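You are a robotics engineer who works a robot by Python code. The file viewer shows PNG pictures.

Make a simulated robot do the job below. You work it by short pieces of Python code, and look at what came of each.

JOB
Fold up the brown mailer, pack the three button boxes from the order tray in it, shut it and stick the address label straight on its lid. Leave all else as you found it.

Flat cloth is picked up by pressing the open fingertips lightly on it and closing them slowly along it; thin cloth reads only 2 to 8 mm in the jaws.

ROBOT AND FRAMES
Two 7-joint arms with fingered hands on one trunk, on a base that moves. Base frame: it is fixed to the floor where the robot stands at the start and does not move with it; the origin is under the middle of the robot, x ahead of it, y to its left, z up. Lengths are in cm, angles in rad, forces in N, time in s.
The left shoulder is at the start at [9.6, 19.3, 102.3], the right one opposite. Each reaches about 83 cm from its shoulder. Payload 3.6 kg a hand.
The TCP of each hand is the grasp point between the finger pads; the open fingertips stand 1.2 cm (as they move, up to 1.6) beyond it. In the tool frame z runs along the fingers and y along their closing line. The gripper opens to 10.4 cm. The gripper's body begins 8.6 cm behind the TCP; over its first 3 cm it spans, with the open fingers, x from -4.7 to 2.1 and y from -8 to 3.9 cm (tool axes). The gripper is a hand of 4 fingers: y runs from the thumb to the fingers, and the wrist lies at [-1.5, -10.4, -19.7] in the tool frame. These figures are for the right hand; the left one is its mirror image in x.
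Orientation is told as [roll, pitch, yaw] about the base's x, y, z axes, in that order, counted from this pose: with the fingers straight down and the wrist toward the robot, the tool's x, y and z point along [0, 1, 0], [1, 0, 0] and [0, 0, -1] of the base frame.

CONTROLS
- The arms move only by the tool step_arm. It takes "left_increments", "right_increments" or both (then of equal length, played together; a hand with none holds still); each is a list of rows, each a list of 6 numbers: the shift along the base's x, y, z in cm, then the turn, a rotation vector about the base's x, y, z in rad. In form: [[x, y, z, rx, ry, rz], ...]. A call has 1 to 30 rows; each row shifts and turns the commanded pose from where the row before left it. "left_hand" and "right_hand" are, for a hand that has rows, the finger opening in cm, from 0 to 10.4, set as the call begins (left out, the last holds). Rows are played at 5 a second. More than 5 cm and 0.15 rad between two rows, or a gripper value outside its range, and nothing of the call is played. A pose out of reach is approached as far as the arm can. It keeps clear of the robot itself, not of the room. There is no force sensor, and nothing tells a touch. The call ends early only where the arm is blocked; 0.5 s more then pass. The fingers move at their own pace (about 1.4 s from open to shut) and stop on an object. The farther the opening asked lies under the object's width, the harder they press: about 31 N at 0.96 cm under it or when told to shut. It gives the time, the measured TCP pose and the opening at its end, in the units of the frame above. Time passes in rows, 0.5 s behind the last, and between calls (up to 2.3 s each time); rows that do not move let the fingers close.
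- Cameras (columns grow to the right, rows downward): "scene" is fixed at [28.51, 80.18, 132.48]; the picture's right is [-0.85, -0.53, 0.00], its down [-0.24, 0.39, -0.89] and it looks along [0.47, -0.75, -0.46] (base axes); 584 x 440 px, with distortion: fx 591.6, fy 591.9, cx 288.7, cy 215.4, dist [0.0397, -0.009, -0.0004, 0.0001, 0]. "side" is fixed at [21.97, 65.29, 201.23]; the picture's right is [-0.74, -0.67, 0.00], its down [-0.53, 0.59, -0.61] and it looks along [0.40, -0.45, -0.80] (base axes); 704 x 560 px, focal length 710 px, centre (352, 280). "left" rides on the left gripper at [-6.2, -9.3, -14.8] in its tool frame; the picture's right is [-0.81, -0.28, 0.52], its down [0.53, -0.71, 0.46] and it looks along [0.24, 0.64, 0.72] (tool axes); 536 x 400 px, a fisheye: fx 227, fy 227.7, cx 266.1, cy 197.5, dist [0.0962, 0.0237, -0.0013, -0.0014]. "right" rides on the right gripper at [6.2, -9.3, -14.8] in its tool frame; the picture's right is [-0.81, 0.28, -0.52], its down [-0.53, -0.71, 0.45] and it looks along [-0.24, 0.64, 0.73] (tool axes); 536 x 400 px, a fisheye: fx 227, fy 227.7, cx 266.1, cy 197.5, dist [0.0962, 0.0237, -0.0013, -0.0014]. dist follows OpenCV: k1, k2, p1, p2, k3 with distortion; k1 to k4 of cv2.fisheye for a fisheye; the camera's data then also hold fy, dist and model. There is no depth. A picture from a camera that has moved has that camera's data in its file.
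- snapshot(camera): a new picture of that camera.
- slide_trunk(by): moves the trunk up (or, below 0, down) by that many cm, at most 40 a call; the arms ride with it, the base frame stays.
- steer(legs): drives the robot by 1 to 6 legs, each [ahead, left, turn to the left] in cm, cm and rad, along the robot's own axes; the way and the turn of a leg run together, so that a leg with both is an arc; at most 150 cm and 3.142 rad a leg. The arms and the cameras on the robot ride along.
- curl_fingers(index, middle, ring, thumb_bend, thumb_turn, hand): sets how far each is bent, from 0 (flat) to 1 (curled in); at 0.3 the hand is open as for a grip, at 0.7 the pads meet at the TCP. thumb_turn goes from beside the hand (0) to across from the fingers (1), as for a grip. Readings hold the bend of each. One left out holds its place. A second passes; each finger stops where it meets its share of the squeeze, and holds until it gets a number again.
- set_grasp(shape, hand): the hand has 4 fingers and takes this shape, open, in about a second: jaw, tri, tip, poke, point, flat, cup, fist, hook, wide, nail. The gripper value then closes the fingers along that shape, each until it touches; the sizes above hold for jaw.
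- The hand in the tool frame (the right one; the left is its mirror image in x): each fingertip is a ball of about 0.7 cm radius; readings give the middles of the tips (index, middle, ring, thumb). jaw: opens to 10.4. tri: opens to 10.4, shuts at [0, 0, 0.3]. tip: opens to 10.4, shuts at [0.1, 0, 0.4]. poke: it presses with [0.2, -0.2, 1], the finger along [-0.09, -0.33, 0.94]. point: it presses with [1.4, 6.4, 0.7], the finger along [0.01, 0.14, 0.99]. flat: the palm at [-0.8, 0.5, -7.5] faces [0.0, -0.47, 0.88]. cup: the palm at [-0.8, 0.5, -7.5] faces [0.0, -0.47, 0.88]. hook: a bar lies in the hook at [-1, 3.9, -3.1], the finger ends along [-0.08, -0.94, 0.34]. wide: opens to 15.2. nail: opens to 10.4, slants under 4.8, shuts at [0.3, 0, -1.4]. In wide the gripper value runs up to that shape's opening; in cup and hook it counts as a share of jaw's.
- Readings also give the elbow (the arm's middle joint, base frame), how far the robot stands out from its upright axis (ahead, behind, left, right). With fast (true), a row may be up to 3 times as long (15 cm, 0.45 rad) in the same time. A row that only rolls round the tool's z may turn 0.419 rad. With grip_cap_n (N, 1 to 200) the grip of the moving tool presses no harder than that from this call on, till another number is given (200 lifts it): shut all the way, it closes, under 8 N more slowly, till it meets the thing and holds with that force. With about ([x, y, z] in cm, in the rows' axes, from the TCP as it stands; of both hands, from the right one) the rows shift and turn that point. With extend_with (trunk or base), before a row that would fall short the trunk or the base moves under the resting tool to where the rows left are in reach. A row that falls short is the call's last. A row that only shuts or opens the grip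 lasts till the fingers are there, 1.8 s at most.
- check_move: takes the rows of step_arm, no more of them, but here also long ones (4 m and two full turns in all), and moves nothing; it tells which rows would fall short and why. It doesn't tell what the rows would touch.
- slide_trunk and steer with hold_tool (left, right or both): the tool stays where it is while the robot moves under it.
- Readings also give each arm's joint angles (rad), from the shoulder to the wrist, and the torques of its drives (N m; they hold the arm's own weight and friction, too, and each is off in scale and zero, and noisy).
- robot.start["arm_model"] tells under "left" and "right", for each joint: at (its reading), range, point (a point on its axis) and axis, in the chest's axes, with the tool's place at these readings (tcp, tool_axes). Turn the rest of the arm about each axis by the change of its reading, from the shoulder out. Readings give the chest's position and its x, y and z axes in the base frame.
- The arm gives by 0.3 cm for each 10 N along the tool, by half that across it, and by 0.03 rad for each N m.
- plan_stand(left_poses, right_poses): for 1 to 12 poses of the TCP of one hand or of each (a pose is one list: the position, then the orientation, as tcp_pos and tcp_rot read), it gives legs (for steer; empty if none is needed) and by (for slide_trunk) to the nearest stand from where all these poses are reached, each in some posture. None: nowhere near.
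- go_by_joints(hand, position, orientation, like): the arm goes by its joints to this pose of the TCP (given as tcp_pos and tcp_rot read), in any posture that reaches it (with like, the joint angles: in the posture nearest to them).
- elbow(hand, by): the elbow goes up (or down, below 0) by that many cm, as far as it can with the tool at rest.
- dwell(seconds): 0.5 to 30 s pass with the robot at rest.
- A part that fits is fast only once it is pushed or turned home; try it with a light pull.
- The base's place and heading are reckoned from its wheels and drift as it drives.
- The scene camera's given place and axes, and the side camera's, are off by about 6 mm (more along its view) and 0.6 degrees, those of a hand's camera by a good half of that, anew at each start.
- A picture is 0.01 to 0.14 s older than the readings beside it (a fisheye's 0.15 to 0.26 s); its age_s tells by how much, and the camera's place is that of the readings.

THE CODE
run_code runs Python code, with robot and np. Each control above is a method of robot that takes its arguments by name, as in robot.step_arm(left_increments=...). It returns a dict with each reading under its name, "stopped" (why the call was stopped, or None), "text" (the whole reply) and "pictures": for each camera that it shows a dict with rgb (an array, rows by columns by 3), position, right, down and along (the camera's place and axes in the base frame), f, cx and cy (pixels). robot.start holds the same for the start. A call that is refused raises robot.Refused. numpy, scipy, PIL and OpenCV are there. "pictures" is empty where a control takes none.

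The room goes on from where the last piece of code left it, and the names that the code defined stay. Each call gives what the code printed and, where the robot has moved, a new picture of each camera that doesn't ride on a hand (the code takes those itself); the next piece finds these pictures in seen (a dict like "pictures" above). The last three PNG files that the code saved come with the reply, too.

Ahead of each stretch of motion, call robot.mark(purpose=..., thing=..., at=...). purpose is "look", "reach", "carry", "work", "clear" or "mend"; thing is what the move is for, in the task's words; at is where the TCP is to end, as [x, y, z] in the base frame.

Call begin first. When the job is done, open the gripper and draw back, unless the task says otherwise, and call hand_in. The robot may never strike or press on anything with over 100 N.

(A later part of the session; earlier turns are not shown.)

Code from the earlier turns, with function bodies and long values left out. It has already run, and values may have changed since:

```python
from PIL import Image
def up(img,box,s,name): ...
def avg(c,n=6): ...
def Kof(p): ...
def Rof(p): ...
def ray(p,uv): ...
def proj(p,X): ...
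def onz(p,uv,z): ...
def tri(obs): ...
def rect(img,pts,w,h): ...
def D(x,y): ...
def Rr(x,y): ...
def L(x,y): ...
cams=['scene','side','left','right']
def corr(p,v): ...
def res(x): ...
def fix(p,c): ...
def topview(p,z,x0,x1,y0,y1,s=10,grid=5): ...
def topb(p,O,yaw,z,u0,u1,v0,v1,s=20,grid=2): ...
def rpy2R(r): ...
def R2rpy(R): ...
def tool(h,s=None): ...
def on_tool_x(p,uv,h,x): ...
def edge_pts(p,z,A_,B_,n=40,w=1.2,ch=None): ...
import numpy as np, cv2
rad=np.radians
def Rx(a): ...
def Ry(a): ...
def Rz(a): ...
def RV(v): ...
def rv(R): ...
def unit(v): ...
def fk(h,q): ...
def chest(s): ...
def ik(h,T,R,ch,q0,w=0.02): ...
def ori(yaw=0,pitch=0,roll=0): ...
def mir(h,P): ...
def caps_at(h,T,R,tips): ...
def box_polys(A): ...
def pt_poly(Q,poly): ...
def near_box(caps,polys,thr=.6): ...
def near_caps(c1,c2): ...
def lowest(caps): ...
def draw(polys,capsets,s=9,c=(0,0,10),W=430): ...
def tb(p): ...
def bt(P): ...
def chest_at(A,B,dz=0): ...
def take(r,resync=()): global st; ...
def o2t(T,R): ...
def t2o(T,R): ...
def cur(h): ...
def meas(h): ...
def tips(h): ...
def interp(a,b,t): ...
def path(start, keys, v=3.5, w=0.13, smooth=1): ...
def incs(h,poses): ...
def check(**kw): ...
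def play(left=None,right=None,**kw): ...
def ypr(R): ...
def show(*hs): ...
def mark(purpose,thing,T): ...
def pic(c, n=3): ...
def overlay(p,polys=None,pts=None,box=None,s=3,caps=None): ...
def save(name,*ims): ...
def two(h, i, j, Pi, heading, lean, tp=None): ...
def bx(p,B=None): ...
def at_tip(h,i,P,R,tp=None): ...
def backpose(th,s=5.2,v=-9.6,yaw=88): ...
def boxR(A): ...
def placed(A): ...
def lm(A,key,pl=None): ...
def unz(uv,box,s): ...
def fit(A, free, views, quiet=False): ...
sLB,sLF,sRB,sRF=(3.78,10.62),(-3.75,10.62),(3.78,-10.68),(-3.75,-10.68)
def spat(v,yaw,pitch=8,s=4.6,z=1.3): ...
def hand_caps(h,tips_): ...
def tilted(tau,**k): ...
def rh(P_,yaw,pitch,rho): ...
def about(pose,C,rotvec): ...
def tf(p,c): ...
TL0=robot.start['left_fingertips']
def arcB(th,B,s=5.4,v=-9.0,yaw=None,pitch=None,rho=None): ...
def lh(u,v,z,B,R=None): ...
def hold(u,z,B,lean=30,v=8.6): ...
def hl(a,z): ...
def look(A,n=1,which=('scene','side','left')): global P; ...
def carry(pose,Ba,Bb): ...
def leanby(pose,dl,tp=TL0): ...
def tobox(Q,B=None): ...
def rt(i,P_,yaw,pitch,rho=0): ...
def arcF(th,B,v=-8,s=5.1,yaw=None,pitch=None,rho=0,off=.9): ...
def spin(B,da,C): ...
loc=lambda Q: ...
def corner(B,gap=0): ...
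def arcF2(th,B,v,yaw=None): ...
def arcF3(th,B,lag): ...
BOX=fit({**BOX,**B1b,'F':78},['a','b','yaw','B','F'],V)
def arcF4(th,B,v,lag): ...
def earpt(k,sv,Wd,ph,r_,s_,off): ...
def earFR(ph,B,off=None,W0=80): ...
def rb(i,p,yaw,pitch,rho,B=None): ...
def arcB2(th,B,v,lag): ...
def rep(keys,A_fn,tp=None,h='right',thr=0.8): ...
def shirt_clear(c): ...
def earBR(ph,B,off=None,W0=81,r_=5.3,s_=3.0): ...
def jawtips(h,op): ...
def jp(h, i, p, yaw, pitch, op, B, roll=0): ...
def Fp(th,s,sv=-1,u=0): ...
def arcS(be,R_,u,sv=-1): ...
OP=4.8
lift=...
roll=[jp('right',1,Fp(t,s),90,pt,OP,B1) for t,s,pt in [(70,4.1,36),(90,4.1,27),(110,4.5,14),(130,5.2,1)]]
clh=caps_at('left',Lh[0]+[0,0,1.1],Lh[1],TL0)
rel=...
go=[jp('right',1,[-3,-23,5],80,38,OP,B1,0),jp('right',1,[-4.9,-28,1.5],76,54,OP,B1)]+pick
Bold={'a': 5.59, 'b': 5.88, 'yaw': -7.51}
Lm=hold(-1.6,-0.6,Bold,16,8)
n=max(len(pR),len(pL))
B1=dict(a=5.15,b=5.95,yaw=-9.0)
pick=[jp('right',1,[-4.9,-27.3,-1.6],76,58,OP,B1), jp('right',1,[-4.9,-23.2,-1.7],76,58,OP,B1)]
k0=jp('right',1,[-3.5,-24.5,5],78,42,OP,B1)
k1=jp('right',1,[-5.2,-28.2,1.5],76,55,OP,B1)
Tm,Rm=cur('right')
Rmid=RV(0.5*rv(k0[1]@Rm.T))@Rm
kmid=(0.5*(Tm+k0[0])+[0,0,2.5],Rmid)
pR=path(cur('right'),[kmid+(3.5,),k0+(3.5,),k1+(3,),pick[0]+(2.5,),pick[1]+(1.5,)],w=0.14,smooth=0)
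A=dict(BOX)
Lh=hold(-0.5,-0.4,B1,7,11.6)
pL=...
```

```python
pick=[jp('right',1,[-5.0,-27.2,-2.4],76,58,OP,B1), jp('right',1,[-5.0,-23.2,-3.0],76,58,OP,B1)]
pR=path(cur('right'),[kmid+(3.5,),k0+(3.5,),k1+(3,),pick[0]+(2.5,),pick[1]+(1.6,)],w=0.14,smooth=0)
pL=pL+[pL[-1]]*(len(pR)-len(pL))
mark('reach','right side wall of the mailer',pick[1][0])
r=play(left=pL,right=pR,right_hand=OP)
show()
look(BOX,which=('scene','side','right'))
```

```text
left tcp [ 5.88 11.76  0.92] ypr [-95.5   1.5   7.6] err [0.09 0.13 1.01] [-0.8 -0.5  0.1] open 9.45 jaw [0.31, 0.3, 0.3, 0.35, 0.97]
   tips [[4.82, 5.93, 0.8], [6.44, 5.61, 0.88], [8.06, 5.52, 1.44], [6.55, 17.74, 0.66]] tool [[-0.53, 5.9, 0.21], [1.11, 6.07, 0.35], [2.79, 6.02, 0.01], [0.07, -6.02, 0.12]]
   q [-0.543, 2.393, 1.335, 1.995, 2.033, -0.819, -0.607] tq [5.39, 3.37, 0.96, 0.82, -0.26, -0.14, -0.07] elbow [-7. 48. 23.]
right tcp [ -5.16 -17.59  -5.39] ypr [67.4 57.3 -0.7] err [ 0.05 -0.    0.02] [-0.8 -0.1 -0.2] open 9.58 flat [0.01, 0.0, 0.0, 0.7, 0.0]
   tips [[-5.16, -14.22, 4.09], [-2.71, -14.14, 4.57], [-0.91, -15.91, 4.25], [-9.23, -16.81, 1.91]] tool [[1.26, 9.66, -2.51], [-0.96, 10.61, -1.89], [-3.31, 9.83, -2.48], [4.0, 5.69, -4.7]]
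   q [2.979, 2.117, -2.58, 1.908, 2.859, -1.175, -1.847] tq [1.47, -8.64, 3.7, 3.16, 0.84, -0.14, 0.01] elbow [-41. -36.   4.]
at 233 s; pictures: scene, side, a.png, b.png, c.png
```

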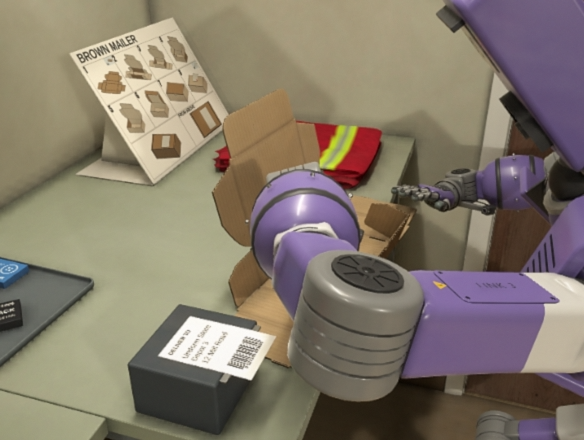

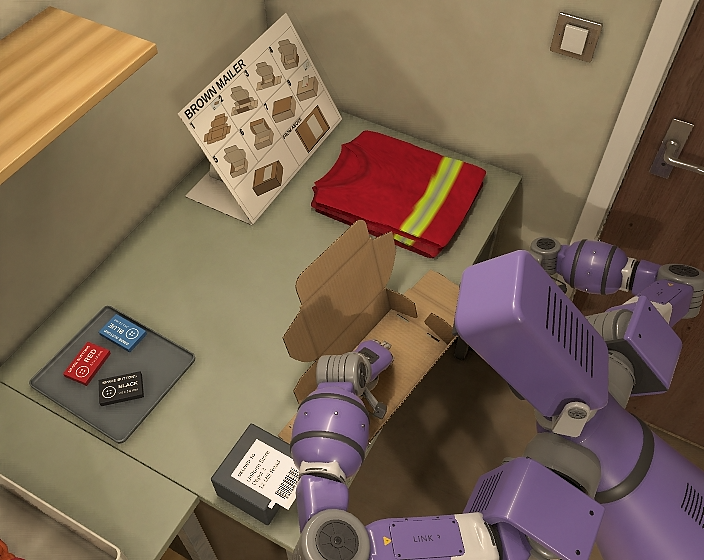

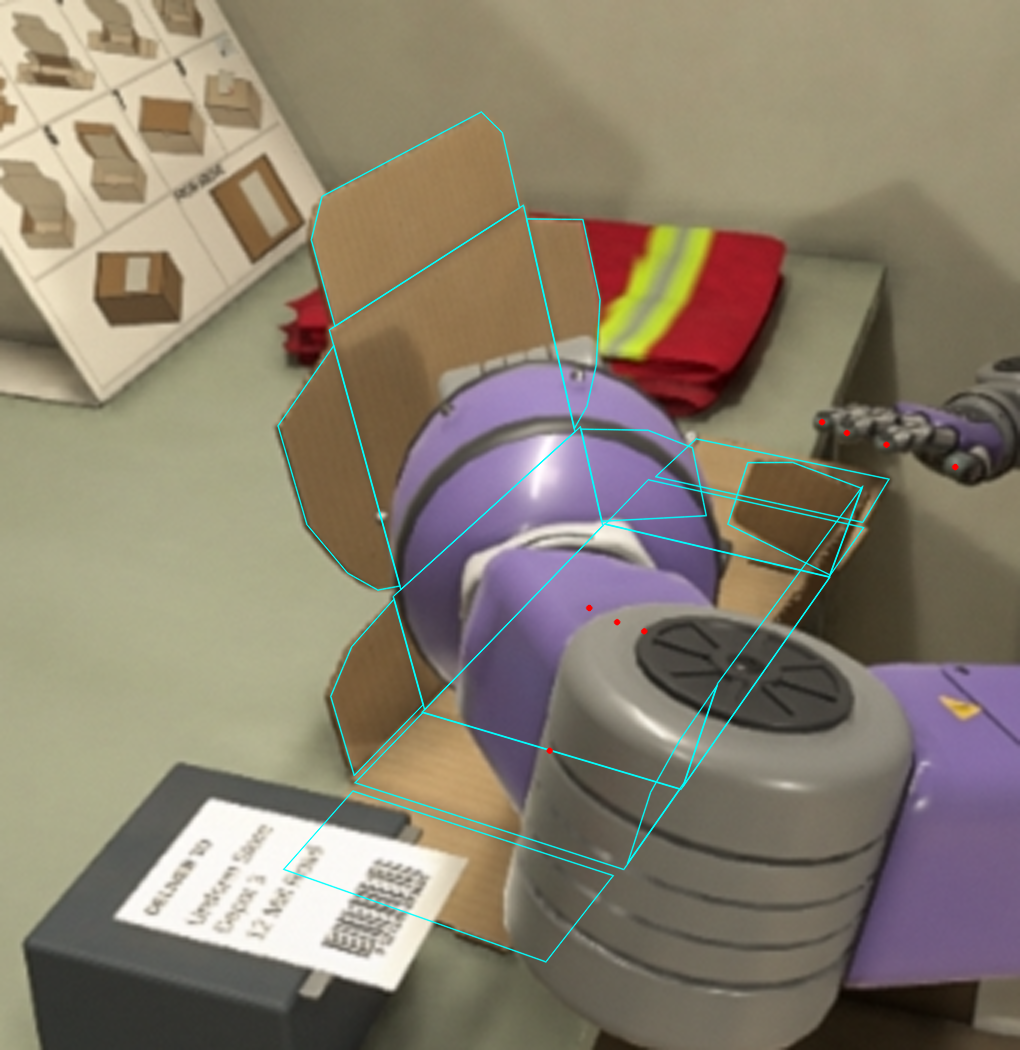

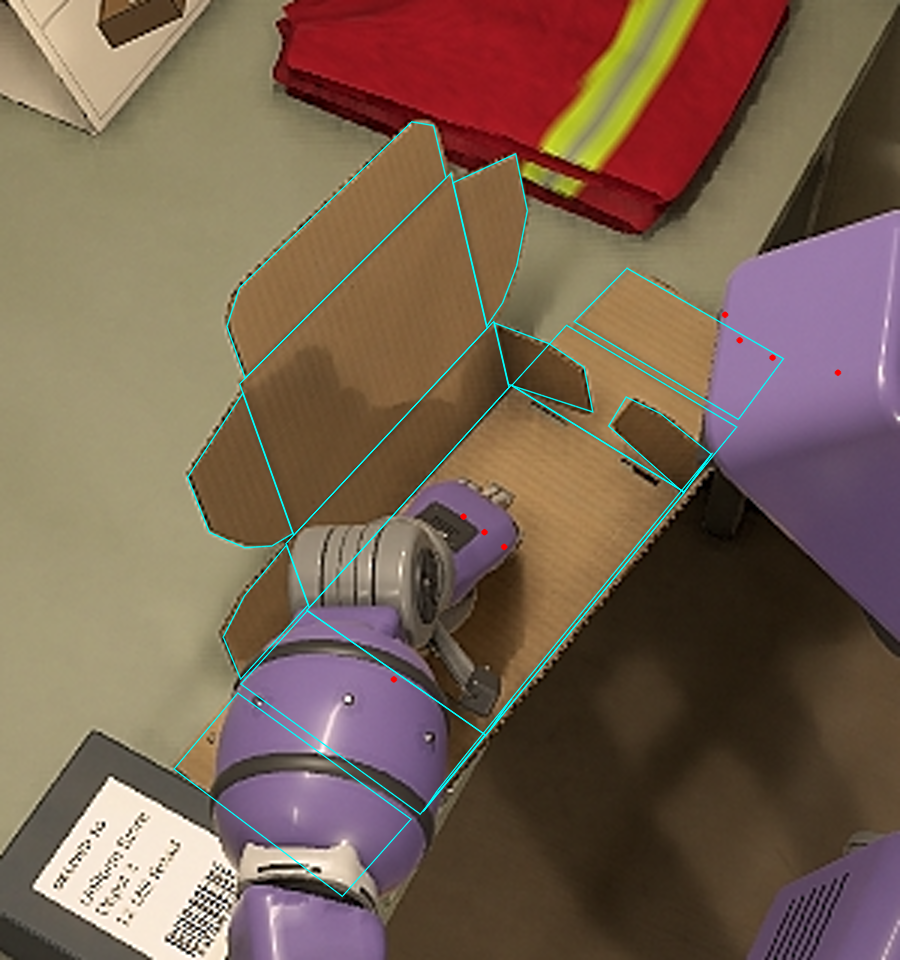

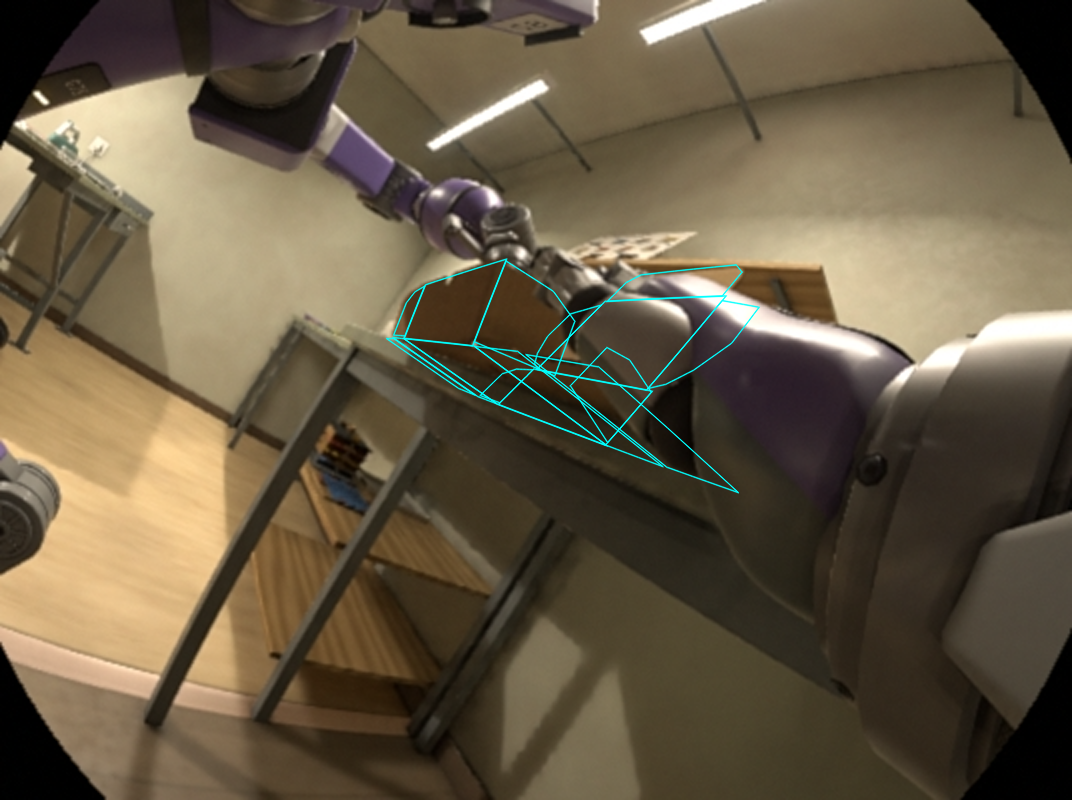

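```python
k=jp('right',1,[-5.0,-29.2,-2.8],76,58,OP,B1)
mark('mend','right side wall of the mailer',k[0])
r=play(right=path(cur('right'),[k],v=2.5,smooth=0))
r=robot.set_grasp(shape='jaw',hand='right'); take(r)
show(); print(np.round(tobox(tips('right')),1)); print(r['text'][:1500])
```

```text
left tcp [ 5.95 11.62  1.05] ypr [-95.6   1.3   7.6] err [ 0.16 -0.01  1.14] [-0.7 -0.6  0.1] open 9.22 jaw [0.31, 0.3, 0.3, 0.38, 0.97]
   tips [[4.89, 5.79, 0.91], [6.54, 5.69, 0.95], [8.13, 5.37, 1.55], [6.55, 17.51, 0.89]] tool [[-0.53, 5.9, 0.21], [1.12, 5.84, 0.39], [2.79, 6.02, 0.01], [0.02, -5.92, 0.03]]
   q [-0.396, 2.438, 1.14, 1.991, 2.171, -0.703, -0.705] tq [5.8, 3.09, 1.16, 0.56, -0.33, -0.13, 0.03] elbow [-7. 48. 26.]
right tcp [ -6.24 -23.32  -5.18] ypr [67.3 57.4 -0.7] err [-0.09  0.2   0.03] [-0.8 -0.1 -0.4] open 9.99 jaw [0.3, 0.28, 0.27, 0.32, 0.89]
   tips [[-5.54, -19.94, -0.5], [-3.81, -20.3, -0.1], [-2.35, -21.4, 0.23], [-8.08, -25.22, -9.72]] tool [[0.67, 5.77, 0.32], [-1.07, 6.28, 0.41], [-2.85, 6.32, -0.12], [0.97, -5.15, 0.36]]
   q [2.981, 2.107, -2.52, 1.712, 2.88, -1.372, -1.841] tq [1.38, -9.65, 4.59, 2.75, 0.82, -0.03, 0.09] elbow [-40. -37.   5.]
[[ -6.5 -27.2  -0.5]
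 [ -4.7 -27.3  -0.1]
 [ -3.1 -28.2   0.2]
 [ -8.2 -32.9  -9.7]]
time_s: 236.3
left_tcp_pos: [64.48, 12.44, 81.24]
left_tcp_rot: [0.133, -0.023, -1.441]
left_opening: 9.22
left_shape: jaw
left_bend: [0.31, 0.3, 0.3, 0.38, 0.97]
left_fingertips: [[-0.53, 5.9, 0.21], [1.12, 5.84, 0.39], [2.79, 6.02, 0.01], [0.02, -5.92, 0.03]]
left_joint angles: [-0.396, 2.438, 1.14, 1.991, 2.171, -0.703, -0.705]
left_joint torques: [5.8, 3.09, 1.16, 0.56, -0.33, -0.13, 0.03]
left_elbow: [43.5, 44.42, 106.27]
right_tcp_pos: [60.46, -24.35, 75.01]
right_tcp_rot: [-0.013, -1.001, 1.401]
right_opening: 9.99
right_shape: jaw
right_bend: [0.3, 0.28, 0.27, 0.32, 0.89]
right_fingertips: [[0.67, 5.77, 0.32], [-1.07, 6.28, 0.41], [-2.85, 6.32, -0.12], [0.97, -5.15, 0.36]]
right_joint angles: [2.981, 2.107, -2.52, 1.712, 2.88, -1.372, -1.841]
right_joint torques: [1.38, -9.65, 4.59, 2.75, 0.82, -0.03, 0.09]
right_elbow: [30.24, -45.23, 84.88]
trunk travel left (down, up): [-25.6, 28.0]
robot x, y, heading: [18.14, 0.35, 0.224]
stands out: [53.5, 29.8, 44.6, 60.6]
chest position: [27.45, 2.42, 97.38]
chest axes: [[0.7476, 0.1695, -0.6421], [-0.2214, 0.9752, -0.0004], [0.6261, 0.1424, 0.7666]]
at 237 s; pictures: scene, side
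```

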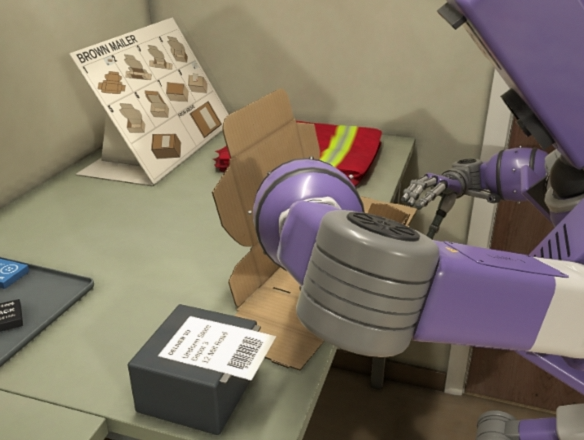

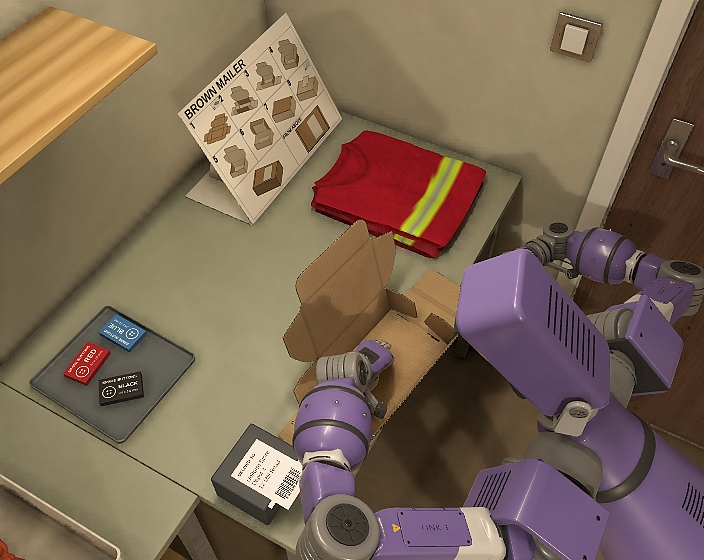

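```python
lift=[jp('right',1,arcS(b_,R_,u),yw,pt,OP,B1) for b_,R_,u,yw,pt in [(8,11.9,-4.9,76,57),(28,11.5,-4.4,79,52),(48,11.2,-2.6,85,46),(70,11.0,-0.8,90,42),(84,10.9,0,90,40)]]
pR=path(cur('right'),[jp('right',1,[-5.0,-28.2,-2.9],76,58,OP,B1)+(0.5,),pick[1]+(1.8,)]+[k+(1.8,) for k in lift],smooth=0)
print(len(pR)); check(right=pR)
mark('work','right side wall of the mailer',lift[-1][0])
r=play(right=pR,right_hand=OP)
show(); print(np.round(tobox(tips('right')),1))
look(dict(BOX,oR=70,iR=35),which=('scene','side','right'))
```

```text
20
right every row is in reach
right fingertips at the last pose, as now bent (base frame): [[63.9, -3.7, 93.2], [65.6, -3.5, 93.1], [67.3, -3.5, 93.5], [65.2, -12.8, 85.8]]
left tcp [ 6.03 11.55  1.05] ypr [-95.6   1.1   7.6] err [ 0.24 -0.08  1.14] [-0.5 -0.6  0.1] open 9.11 jaw [0.31, 0.3, 0.3, 0.38, 0.97]
   tips [[4.96, 5.73, 0.89], [6.62, 5.63, 0.93], [8.2, 5.3, 1.53], [6.63, 17.44, 0.91]] tool [[-0.53, 5.9, 0.21], [1.12, 5.84, 0.39], [2.79, 6.02, 0.01], [0.02, -5.92, 0.03]]
   q [-0.742, 2.435, 1.257, 1.927, 1.939, -0.71, -0.679] tq [6.49, 2.13, 0.43, 0.71, -0.21, -0.35, 0.1] elbow [-7. 47. 27.]
right tcp [ 1.65 -8.67  9.67] ypr [81.5 39.9 -0.5] err [-0.07  0.01  0.38] [-0.2 -0.4  0.1] open 4.73 jaw [0.52, 0.52, 0.51, 0.52, 1.0]
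   tips [[1.49, -5.91, 11.32], [3.18, -6.18, 11.37], [4.78, -6.71, 11.73], [1.34, -10.93, 7.38]] tool [[0.57, 3.13, 0.46], [-1.14, 3.15, 0.43], [-2.81, 3.16, -0.01], [-0.03, -3.22, 0.3]]
   q [0.876, 0.878, 0.11, 1.944, 2.152, -1.361, -0.932] tq [8.85, 7.24, 3.08, 3.68, 0.82, 0.79, 0.0] elbow [-25. -33.   4.]
[[ -1.8 -12.3  11.3]
 [ -0.  -12.3  11.4]
 [  1.6 -12.6  11.7]
 [ -1.1 -17.3   7.4]]
at 248 s; pictures: scene, side, a.png, b.png, c.png
```

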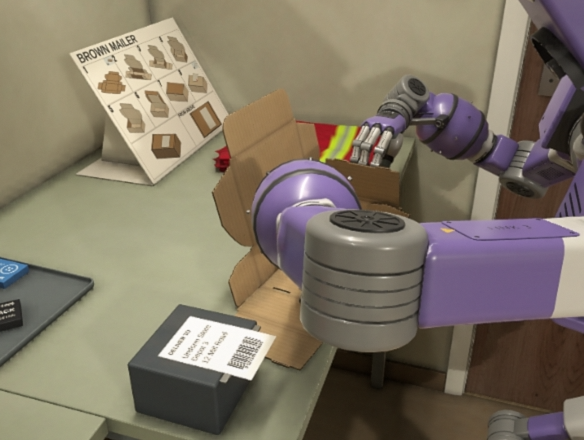

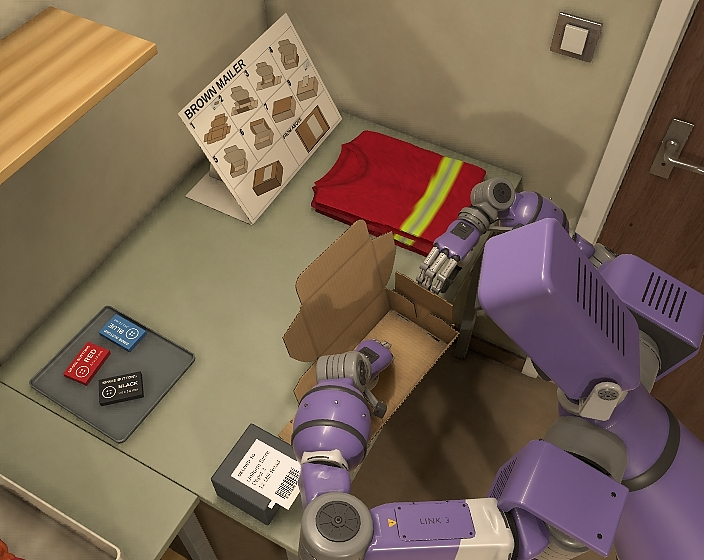

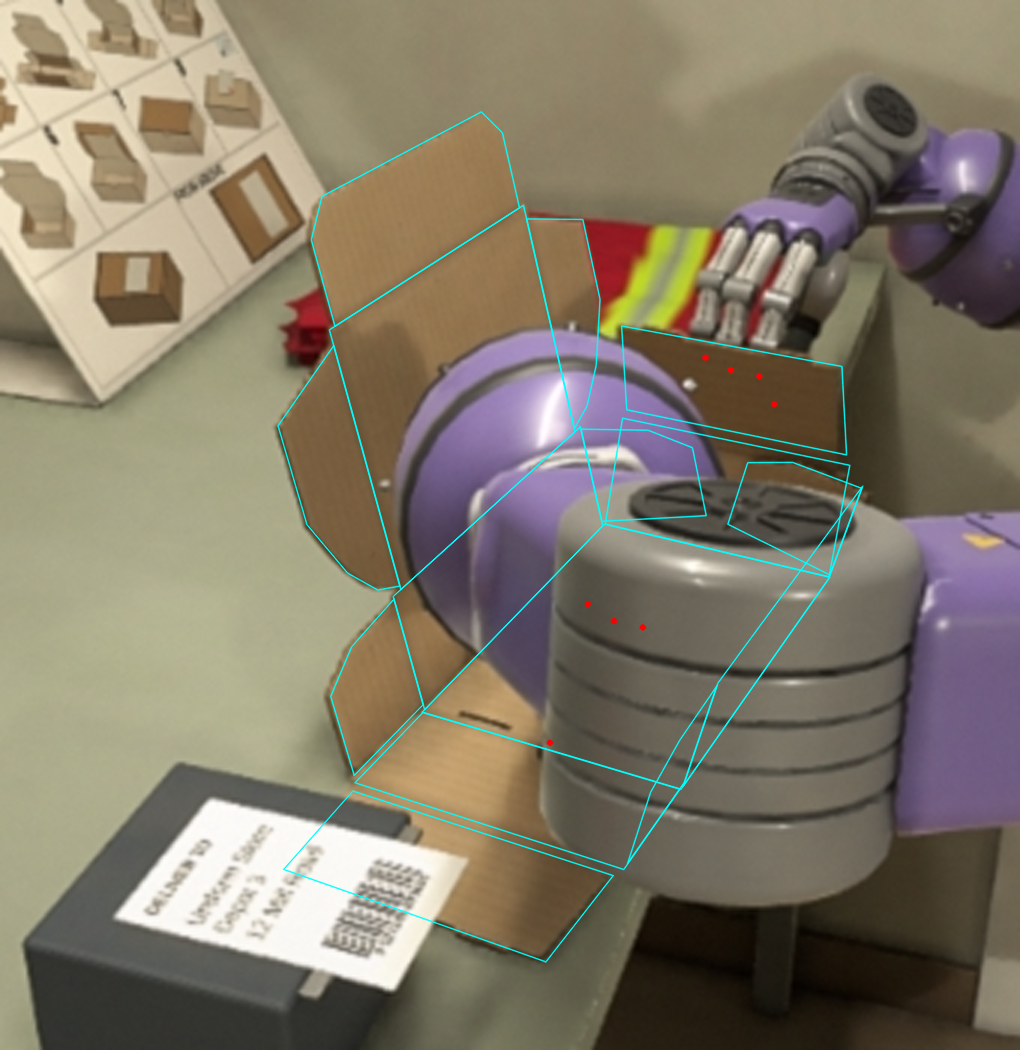

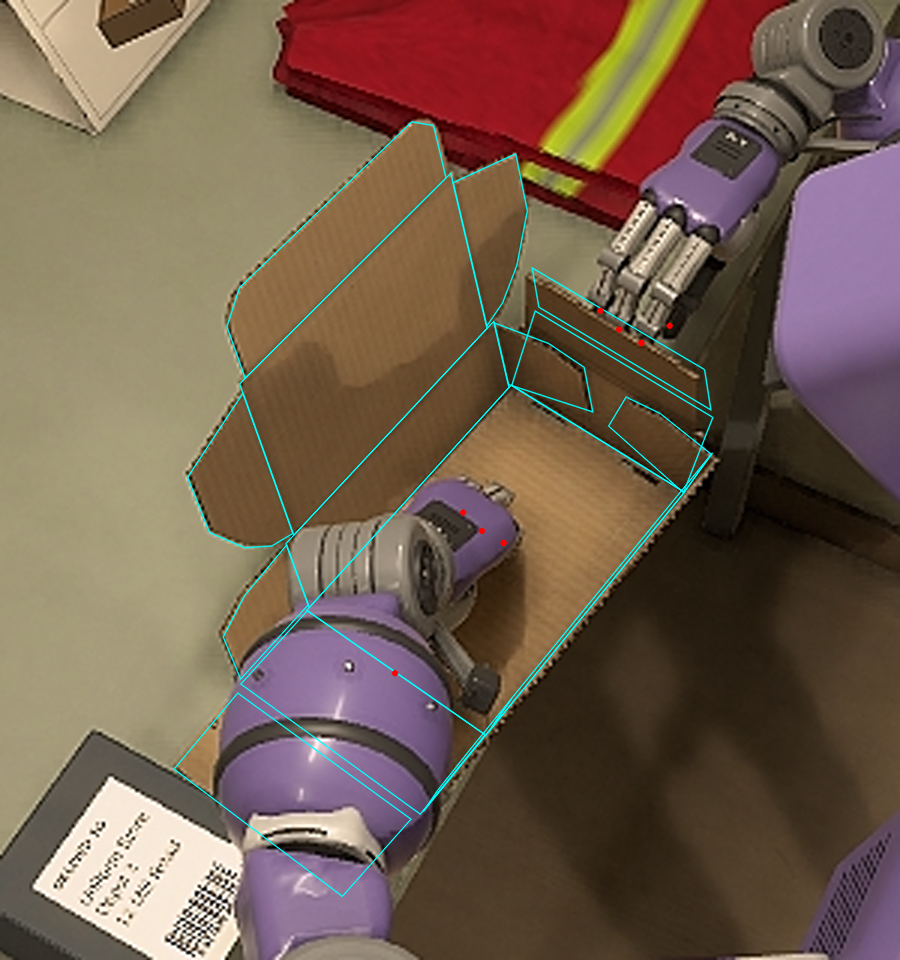

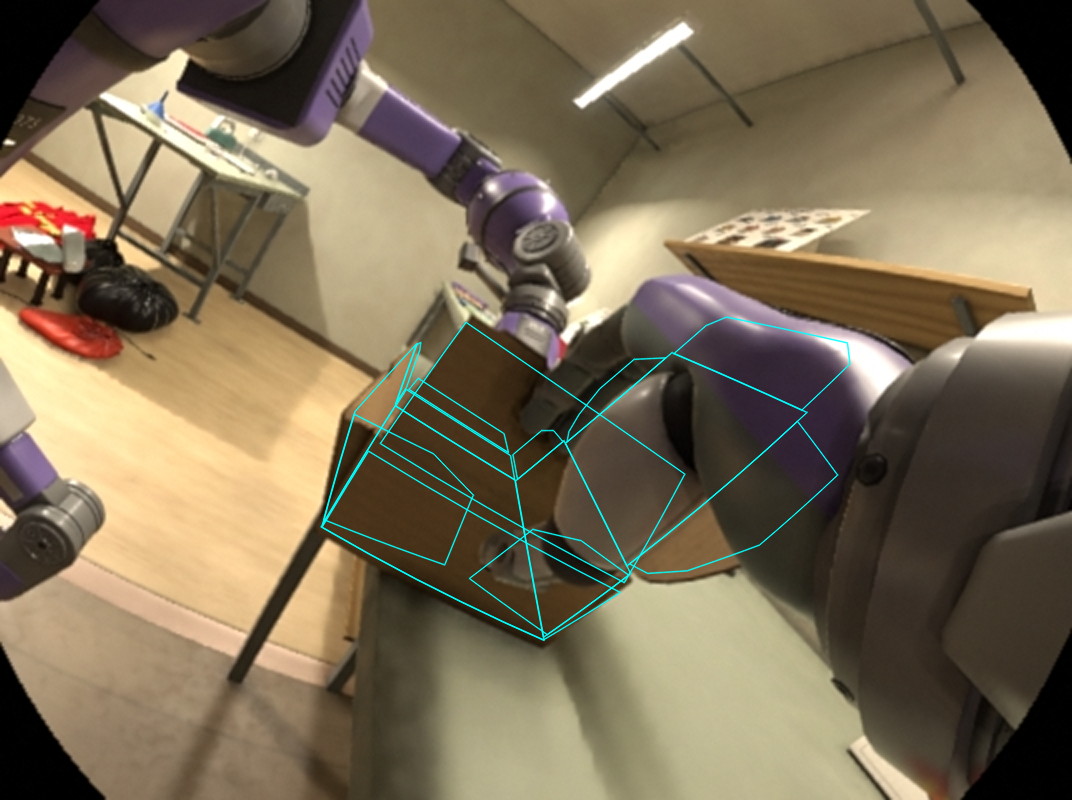

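```python
def th_key(v_,z_,pt,op,B,u=-1.1): return jp('right',3,[u,v_,z_-0.25],90,pt,op,B)
ks=[th_key(-14.6,6.4,39,OP,B1),th_key(-12.5,5.2,36,OP,B1),th_key(-11.95,4.8,27,OP,B1),th_key(-11.9,4.6,17,OP,B1),th_key(-11.9,4.4,9,OP,B1)]
pR=path(cur('right'),ks,v=1.2,w=0.07,smooth=0)
print(len(pR)); check(right=pR)
r=play(right=pR)
show(); print(np.round(tobox(tips('right')),1))
look(dict(BOX,oR=90,iR=117),which=('scene','side','right'))
```

```text
14
right every row is in reach
right fingertips at the last pose, as now bent (base frame): [[63.6, 0.9, 85.4], [65.4, 1.1, 85.4], [67.0, 1.2, 85.8], [64.6, -5.2, 84.5]]
left tcp [ 5.9  11.62  0.98] ypr [-95.4   1.2   7.7] err [ 0.11 -0.01  1.07] [-0.6 -0.7  0.2] open 9.09 jaw [0.31, 0.3, 0.3, 0.38, 0.97]
   tips [[4.85, 5.79, 0.83], [6.6, 5.68, 0.9], [8.09, 5.38, 1.47], [6.49, 17.49, 0.92]] tool [[-0.53, 5.9, 0.21], [1.22, 5.85, 0.37], [2.79, 6.02, 0.01], [0.04, -5.89, -0.06]]
   q [-0.745, 2.435, 1.255, 1.925, 1.937, -0.71, -0.681] tq [6.56, 2.82, 0.92, 1.21, 0.15, -0.21, 0.21] elbow [-7. 47. 27.]
right tcp [ 2.74 -2.42  7.26] ypr [81.2 11.5 -1.2] err [0.05 0.12 2.36] [ 2.3 -1.6 -0. ] open 4.74 jaw [0.54, 0.53, 0.51, 0.52, 1.0]
   tips [[2.62, 0.47, 7.53], [4.23, 0.38, 7.64], [5.99, 0.19, 7.96], [2.3, -5.49, 6.33]] tool [[0.57, 2.84, 0.29], [-1.04, 3.01, 0.25], [-2.81, 3.16, -0.01], [-0.03, -3.22, 0.3]]
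   q [1.347, 0.857, -0.389, 2.087, 1.705, -1.45, -0.499] tq [-3.15, 2.77, -9.29, 0.59, -2.97, -3.52, -0.45] elbow [-17. -32.   9.]
[[ -1.6  -5.8   7.5]
 [ -0.   -5.6   7.6]
 [  1.7  -5.6   8. ]
 [ -1.  -11.7   6.3]]
at 256 s; pictures: scene, side, a.png, b.png, c.png
```

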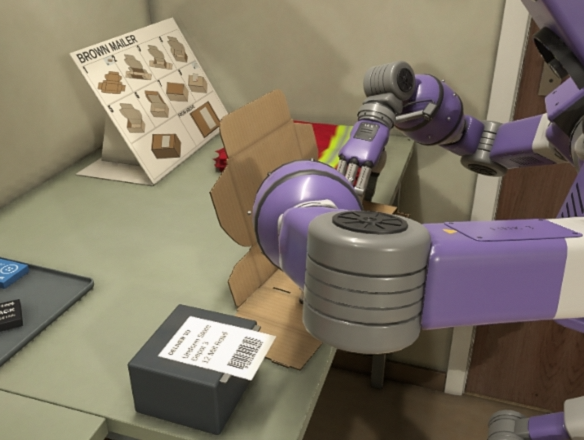

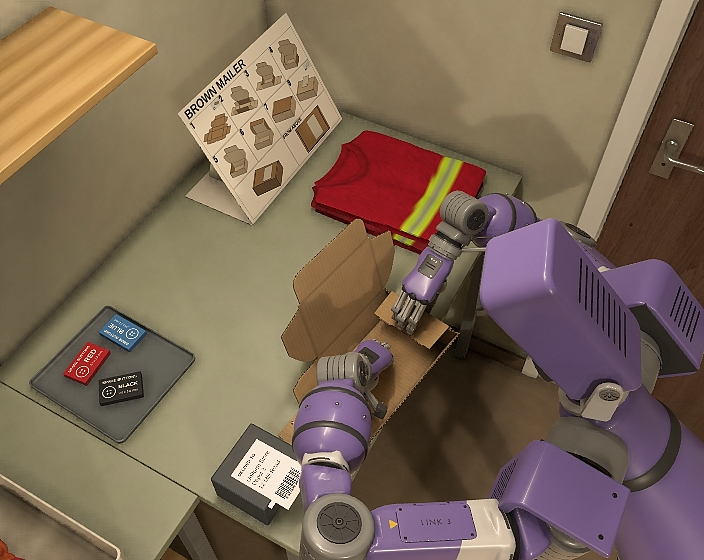

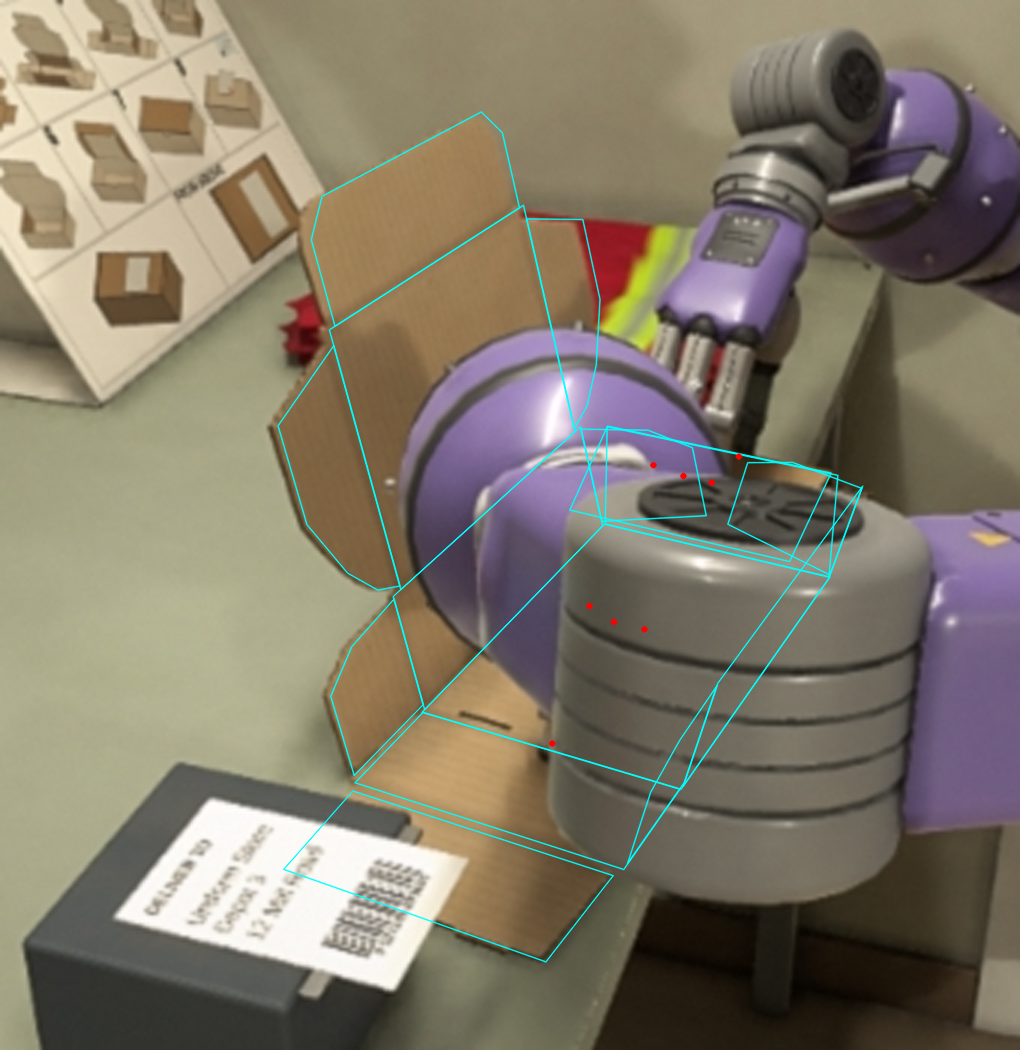

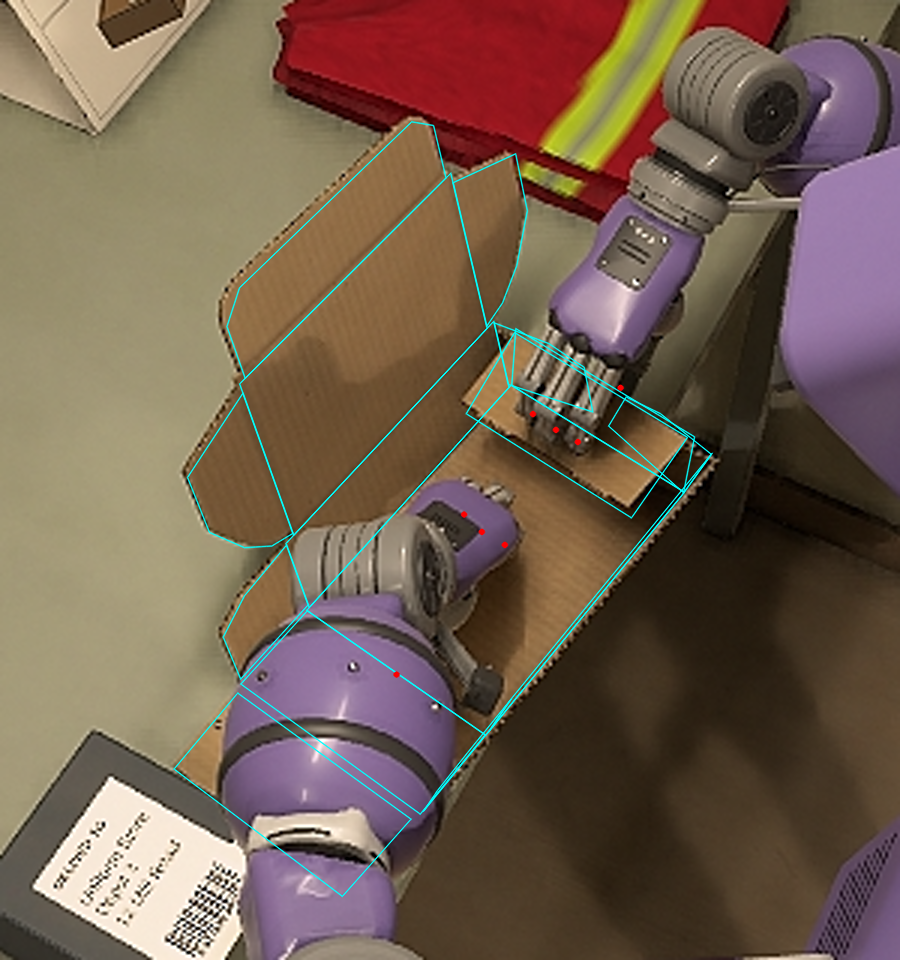

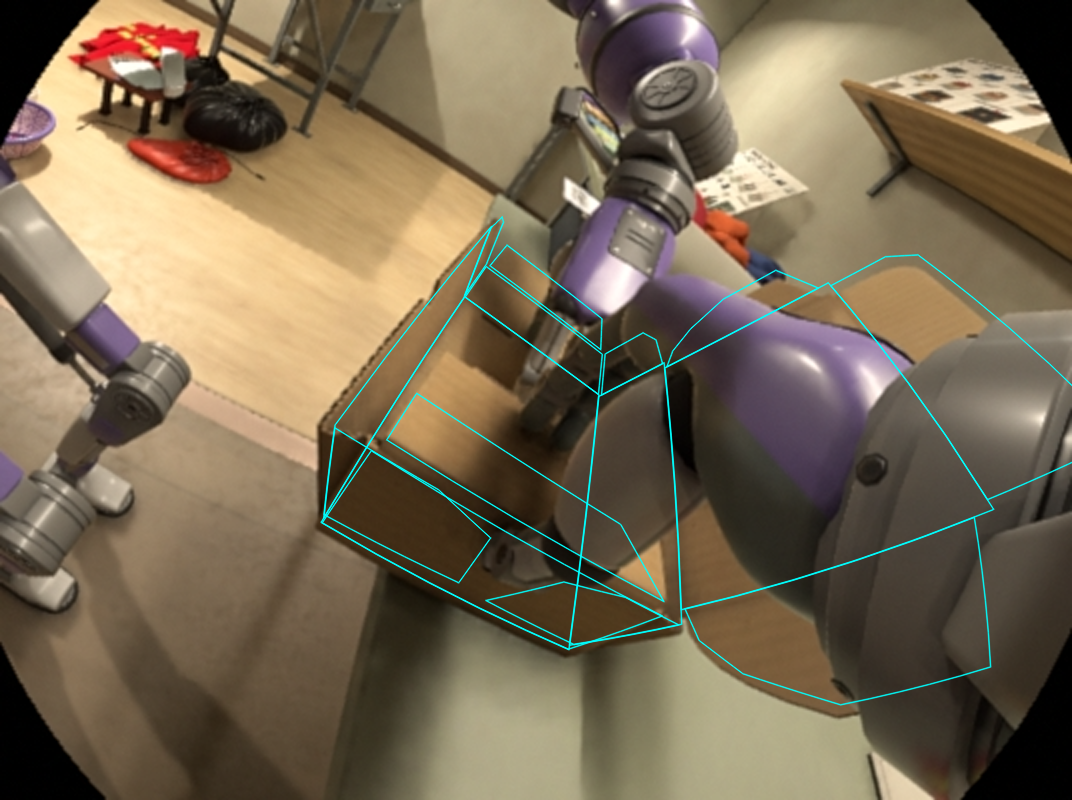

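```python
P={c:pic(c,4) for c in cams}
def crop(p,box,s,gamma=1.0):
    im=np.array(p['rgb']).astype(np.float32)[box[1]:box[3],box[0]:box[2]]
    im=cv2.resize(im,None,fx=s,fy=s,interpolation=cv2.INTER_CUBIC)
    return np.clip(255*(np.clip(im,0,255)/255)**gamma,0,255).astype(np.uint8)
Image.fromarray(crop(P['right'],(145,150,365,345),5,0.6)).save('a.png')
Image.fromarray(crop(P['left'],(0,0,536,400),2,0.7)).save('b.png')
Image.fromarray(crop(P['side'],(365,275,470,365),10,0.7)).save('c.png')
```

```text
at 264 s; pictures: a.png, b.png, c.png
```

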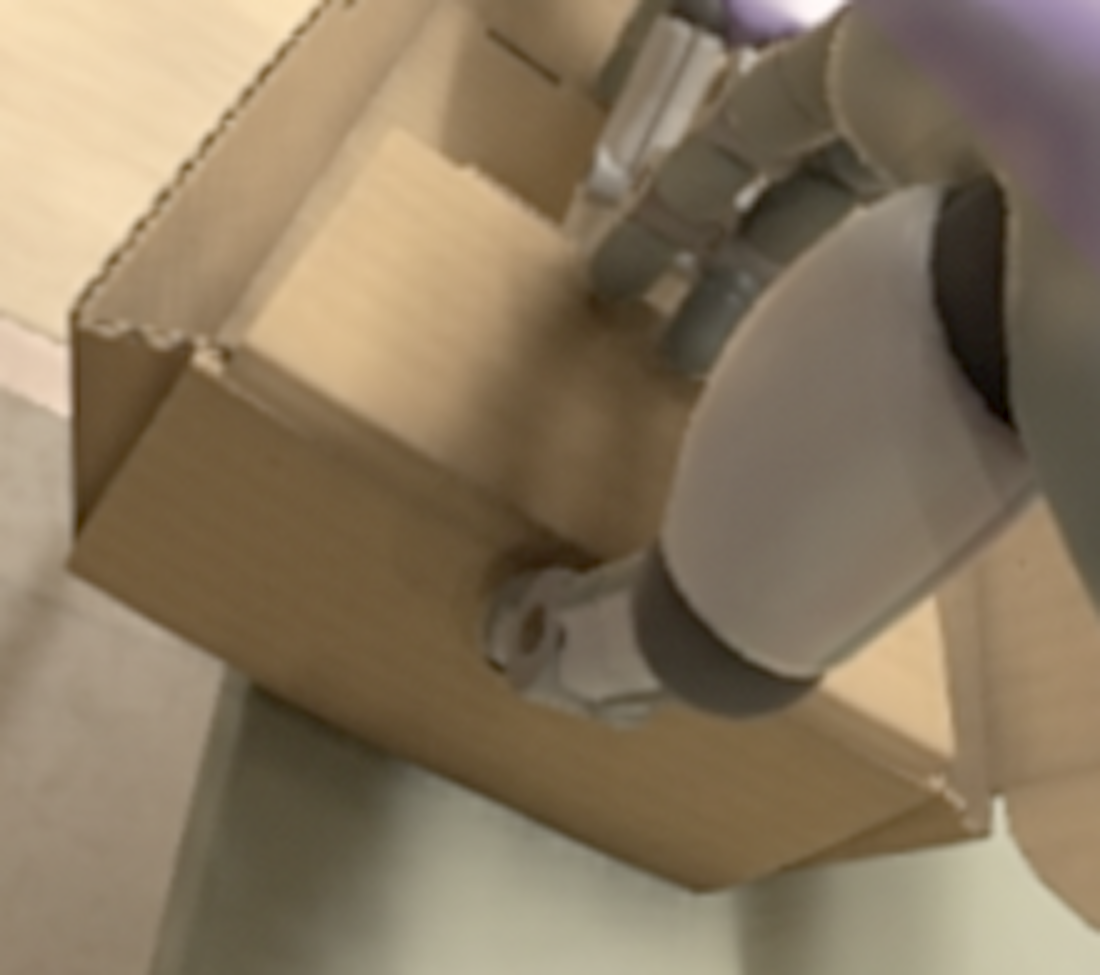

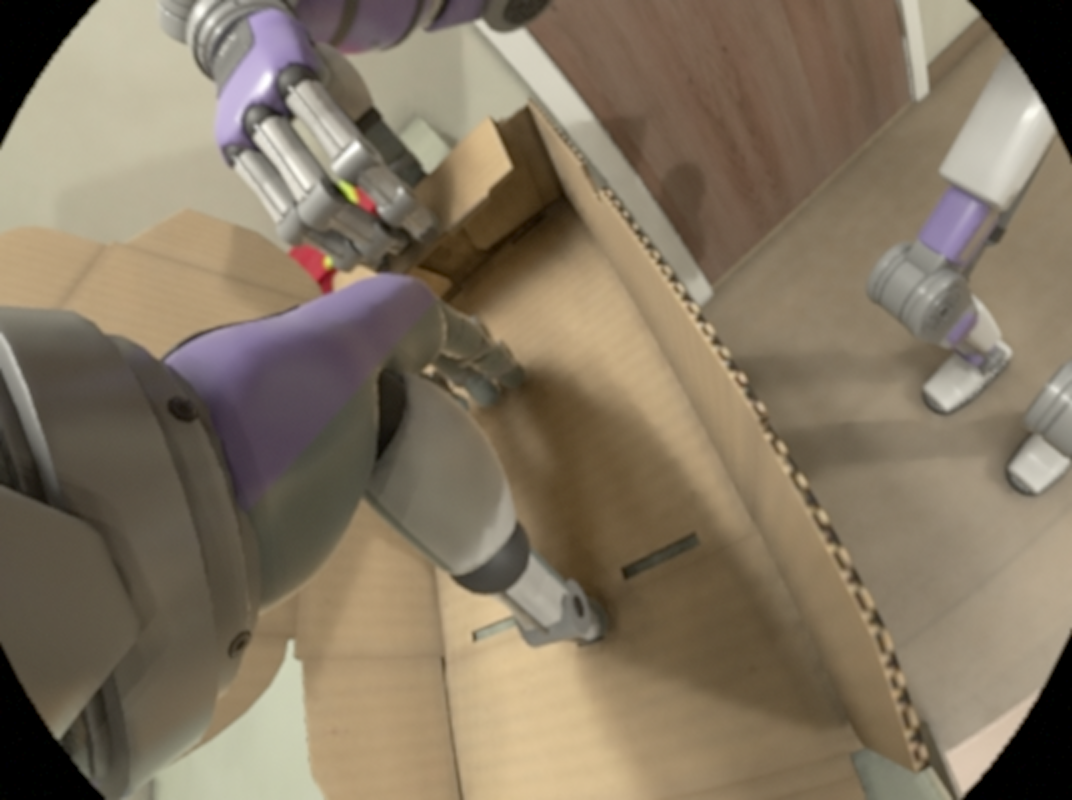

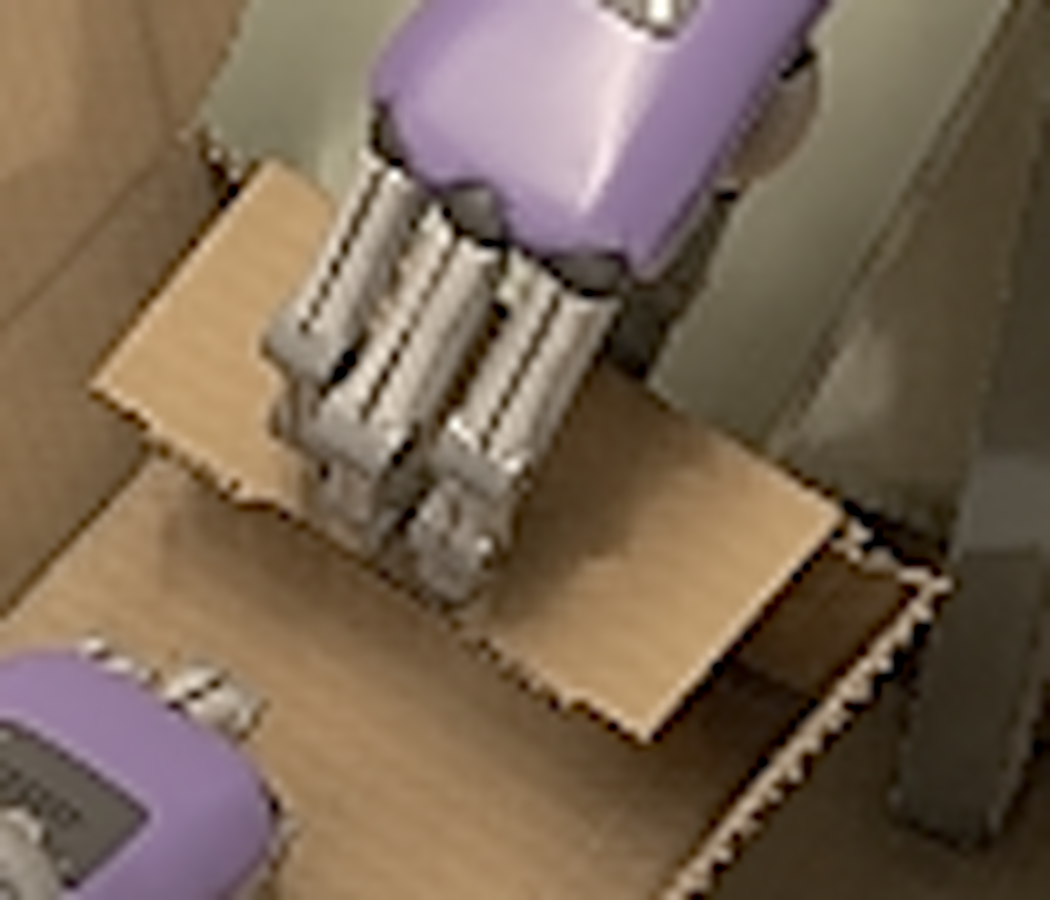

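```python
V=[(P['right'],(145,150),5,[(('base',0),(72,568)),(('F',1),(76,315)),(('oR',1),(195,362)),(('iR',0),(238,343)),(('iR',1),(392,128)),(('base',1),(705,890)),(('oR',2),(940,792)),(('iR',3),(955,765)),(('B',1),(990,832)),(sLF,(523,56))]),
   (P['side'],(365,275),10,[(('iR',2),(92,386)),(('iR',1),(645,741)),(('iR',0),(842,520)),(('iR',3),(270,160)),(('F',1),(945,580)),(('B',1),(195,128))]),
   (P['left'],(0,0),2,[(('iR',0),(492,118)),(('iR',1),(513,168)),(('F',1),(530,103)),(('base',0),(563,193)),(sLF,(660,556))])]
A=fit(dict(BOX,oR=90,iR=100),['a','b','yaw','B','F','oR','iR'],V)
pl=placed(A)
for k in ['oR','iR','eFR','eBR']: print(k,np.round(tobox(pl[k],A),2).tolist())
print(np.round(tobox(tips('right'),A),2))
save('a.png',overlay(P['right'],pl,tips('right'),(145,150,365,345),5))
save('b.png',overlay(P['left'],pl,tips('right'),(150,20,330,170),6))
Image.fromarray(crop(P['left'],(150,20,330,170),6,0.6)).save('c.png')
```

```text
{'a': 5.09, 'b': 5.71, 'yaw': -9.49, 'B': 74.3, 'F': 73.25, 'oR': 92.6, 'iR': 92.75} res cm [0.1 0.2 0.2 0.2 0.  0.1 0.1 0.2 0.2 0.1 0.1 0.1 0.2 0.1 0.2 0.4 0.2 0.1
 0.5 0.4 0.1]
oR [[-7.1, -11.2, 0.15], [-7.1, -10.9, 6.74], [7.1, -10.9, 6.74], [7.1, -11.2, 0.15]]
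iR [[-6.85, -10.45, 7.14], [-6.6, -4.18, 6.55], [6.6, -4.18, 6.55], [6.85, -10.45, 7.14]]
eFR [[-7.24, -10.95, 0.44], [-8.99, -10.95, 6.28], [-4.87, -11.24, 7.1], [-2.1, -11.42, 6.58], [-0.84, -11.42, 2.36]]
eBR [[7.23, -10.95, 0.44], [8.88, -10.95, 6.31], [4.75, -11.39, 7.06], [2.01, -11.65, 6.48], [0.82, -11.65, 2.24]]
[[ -1.57  -5.57   7.53]
 [  0.03  -5.4    7.64]
 [  1.8   -5.29   7.96]
 [ -0.9  -11.5    6.33]]
at 264 s; pictures: a.png, b.png, c.png
```

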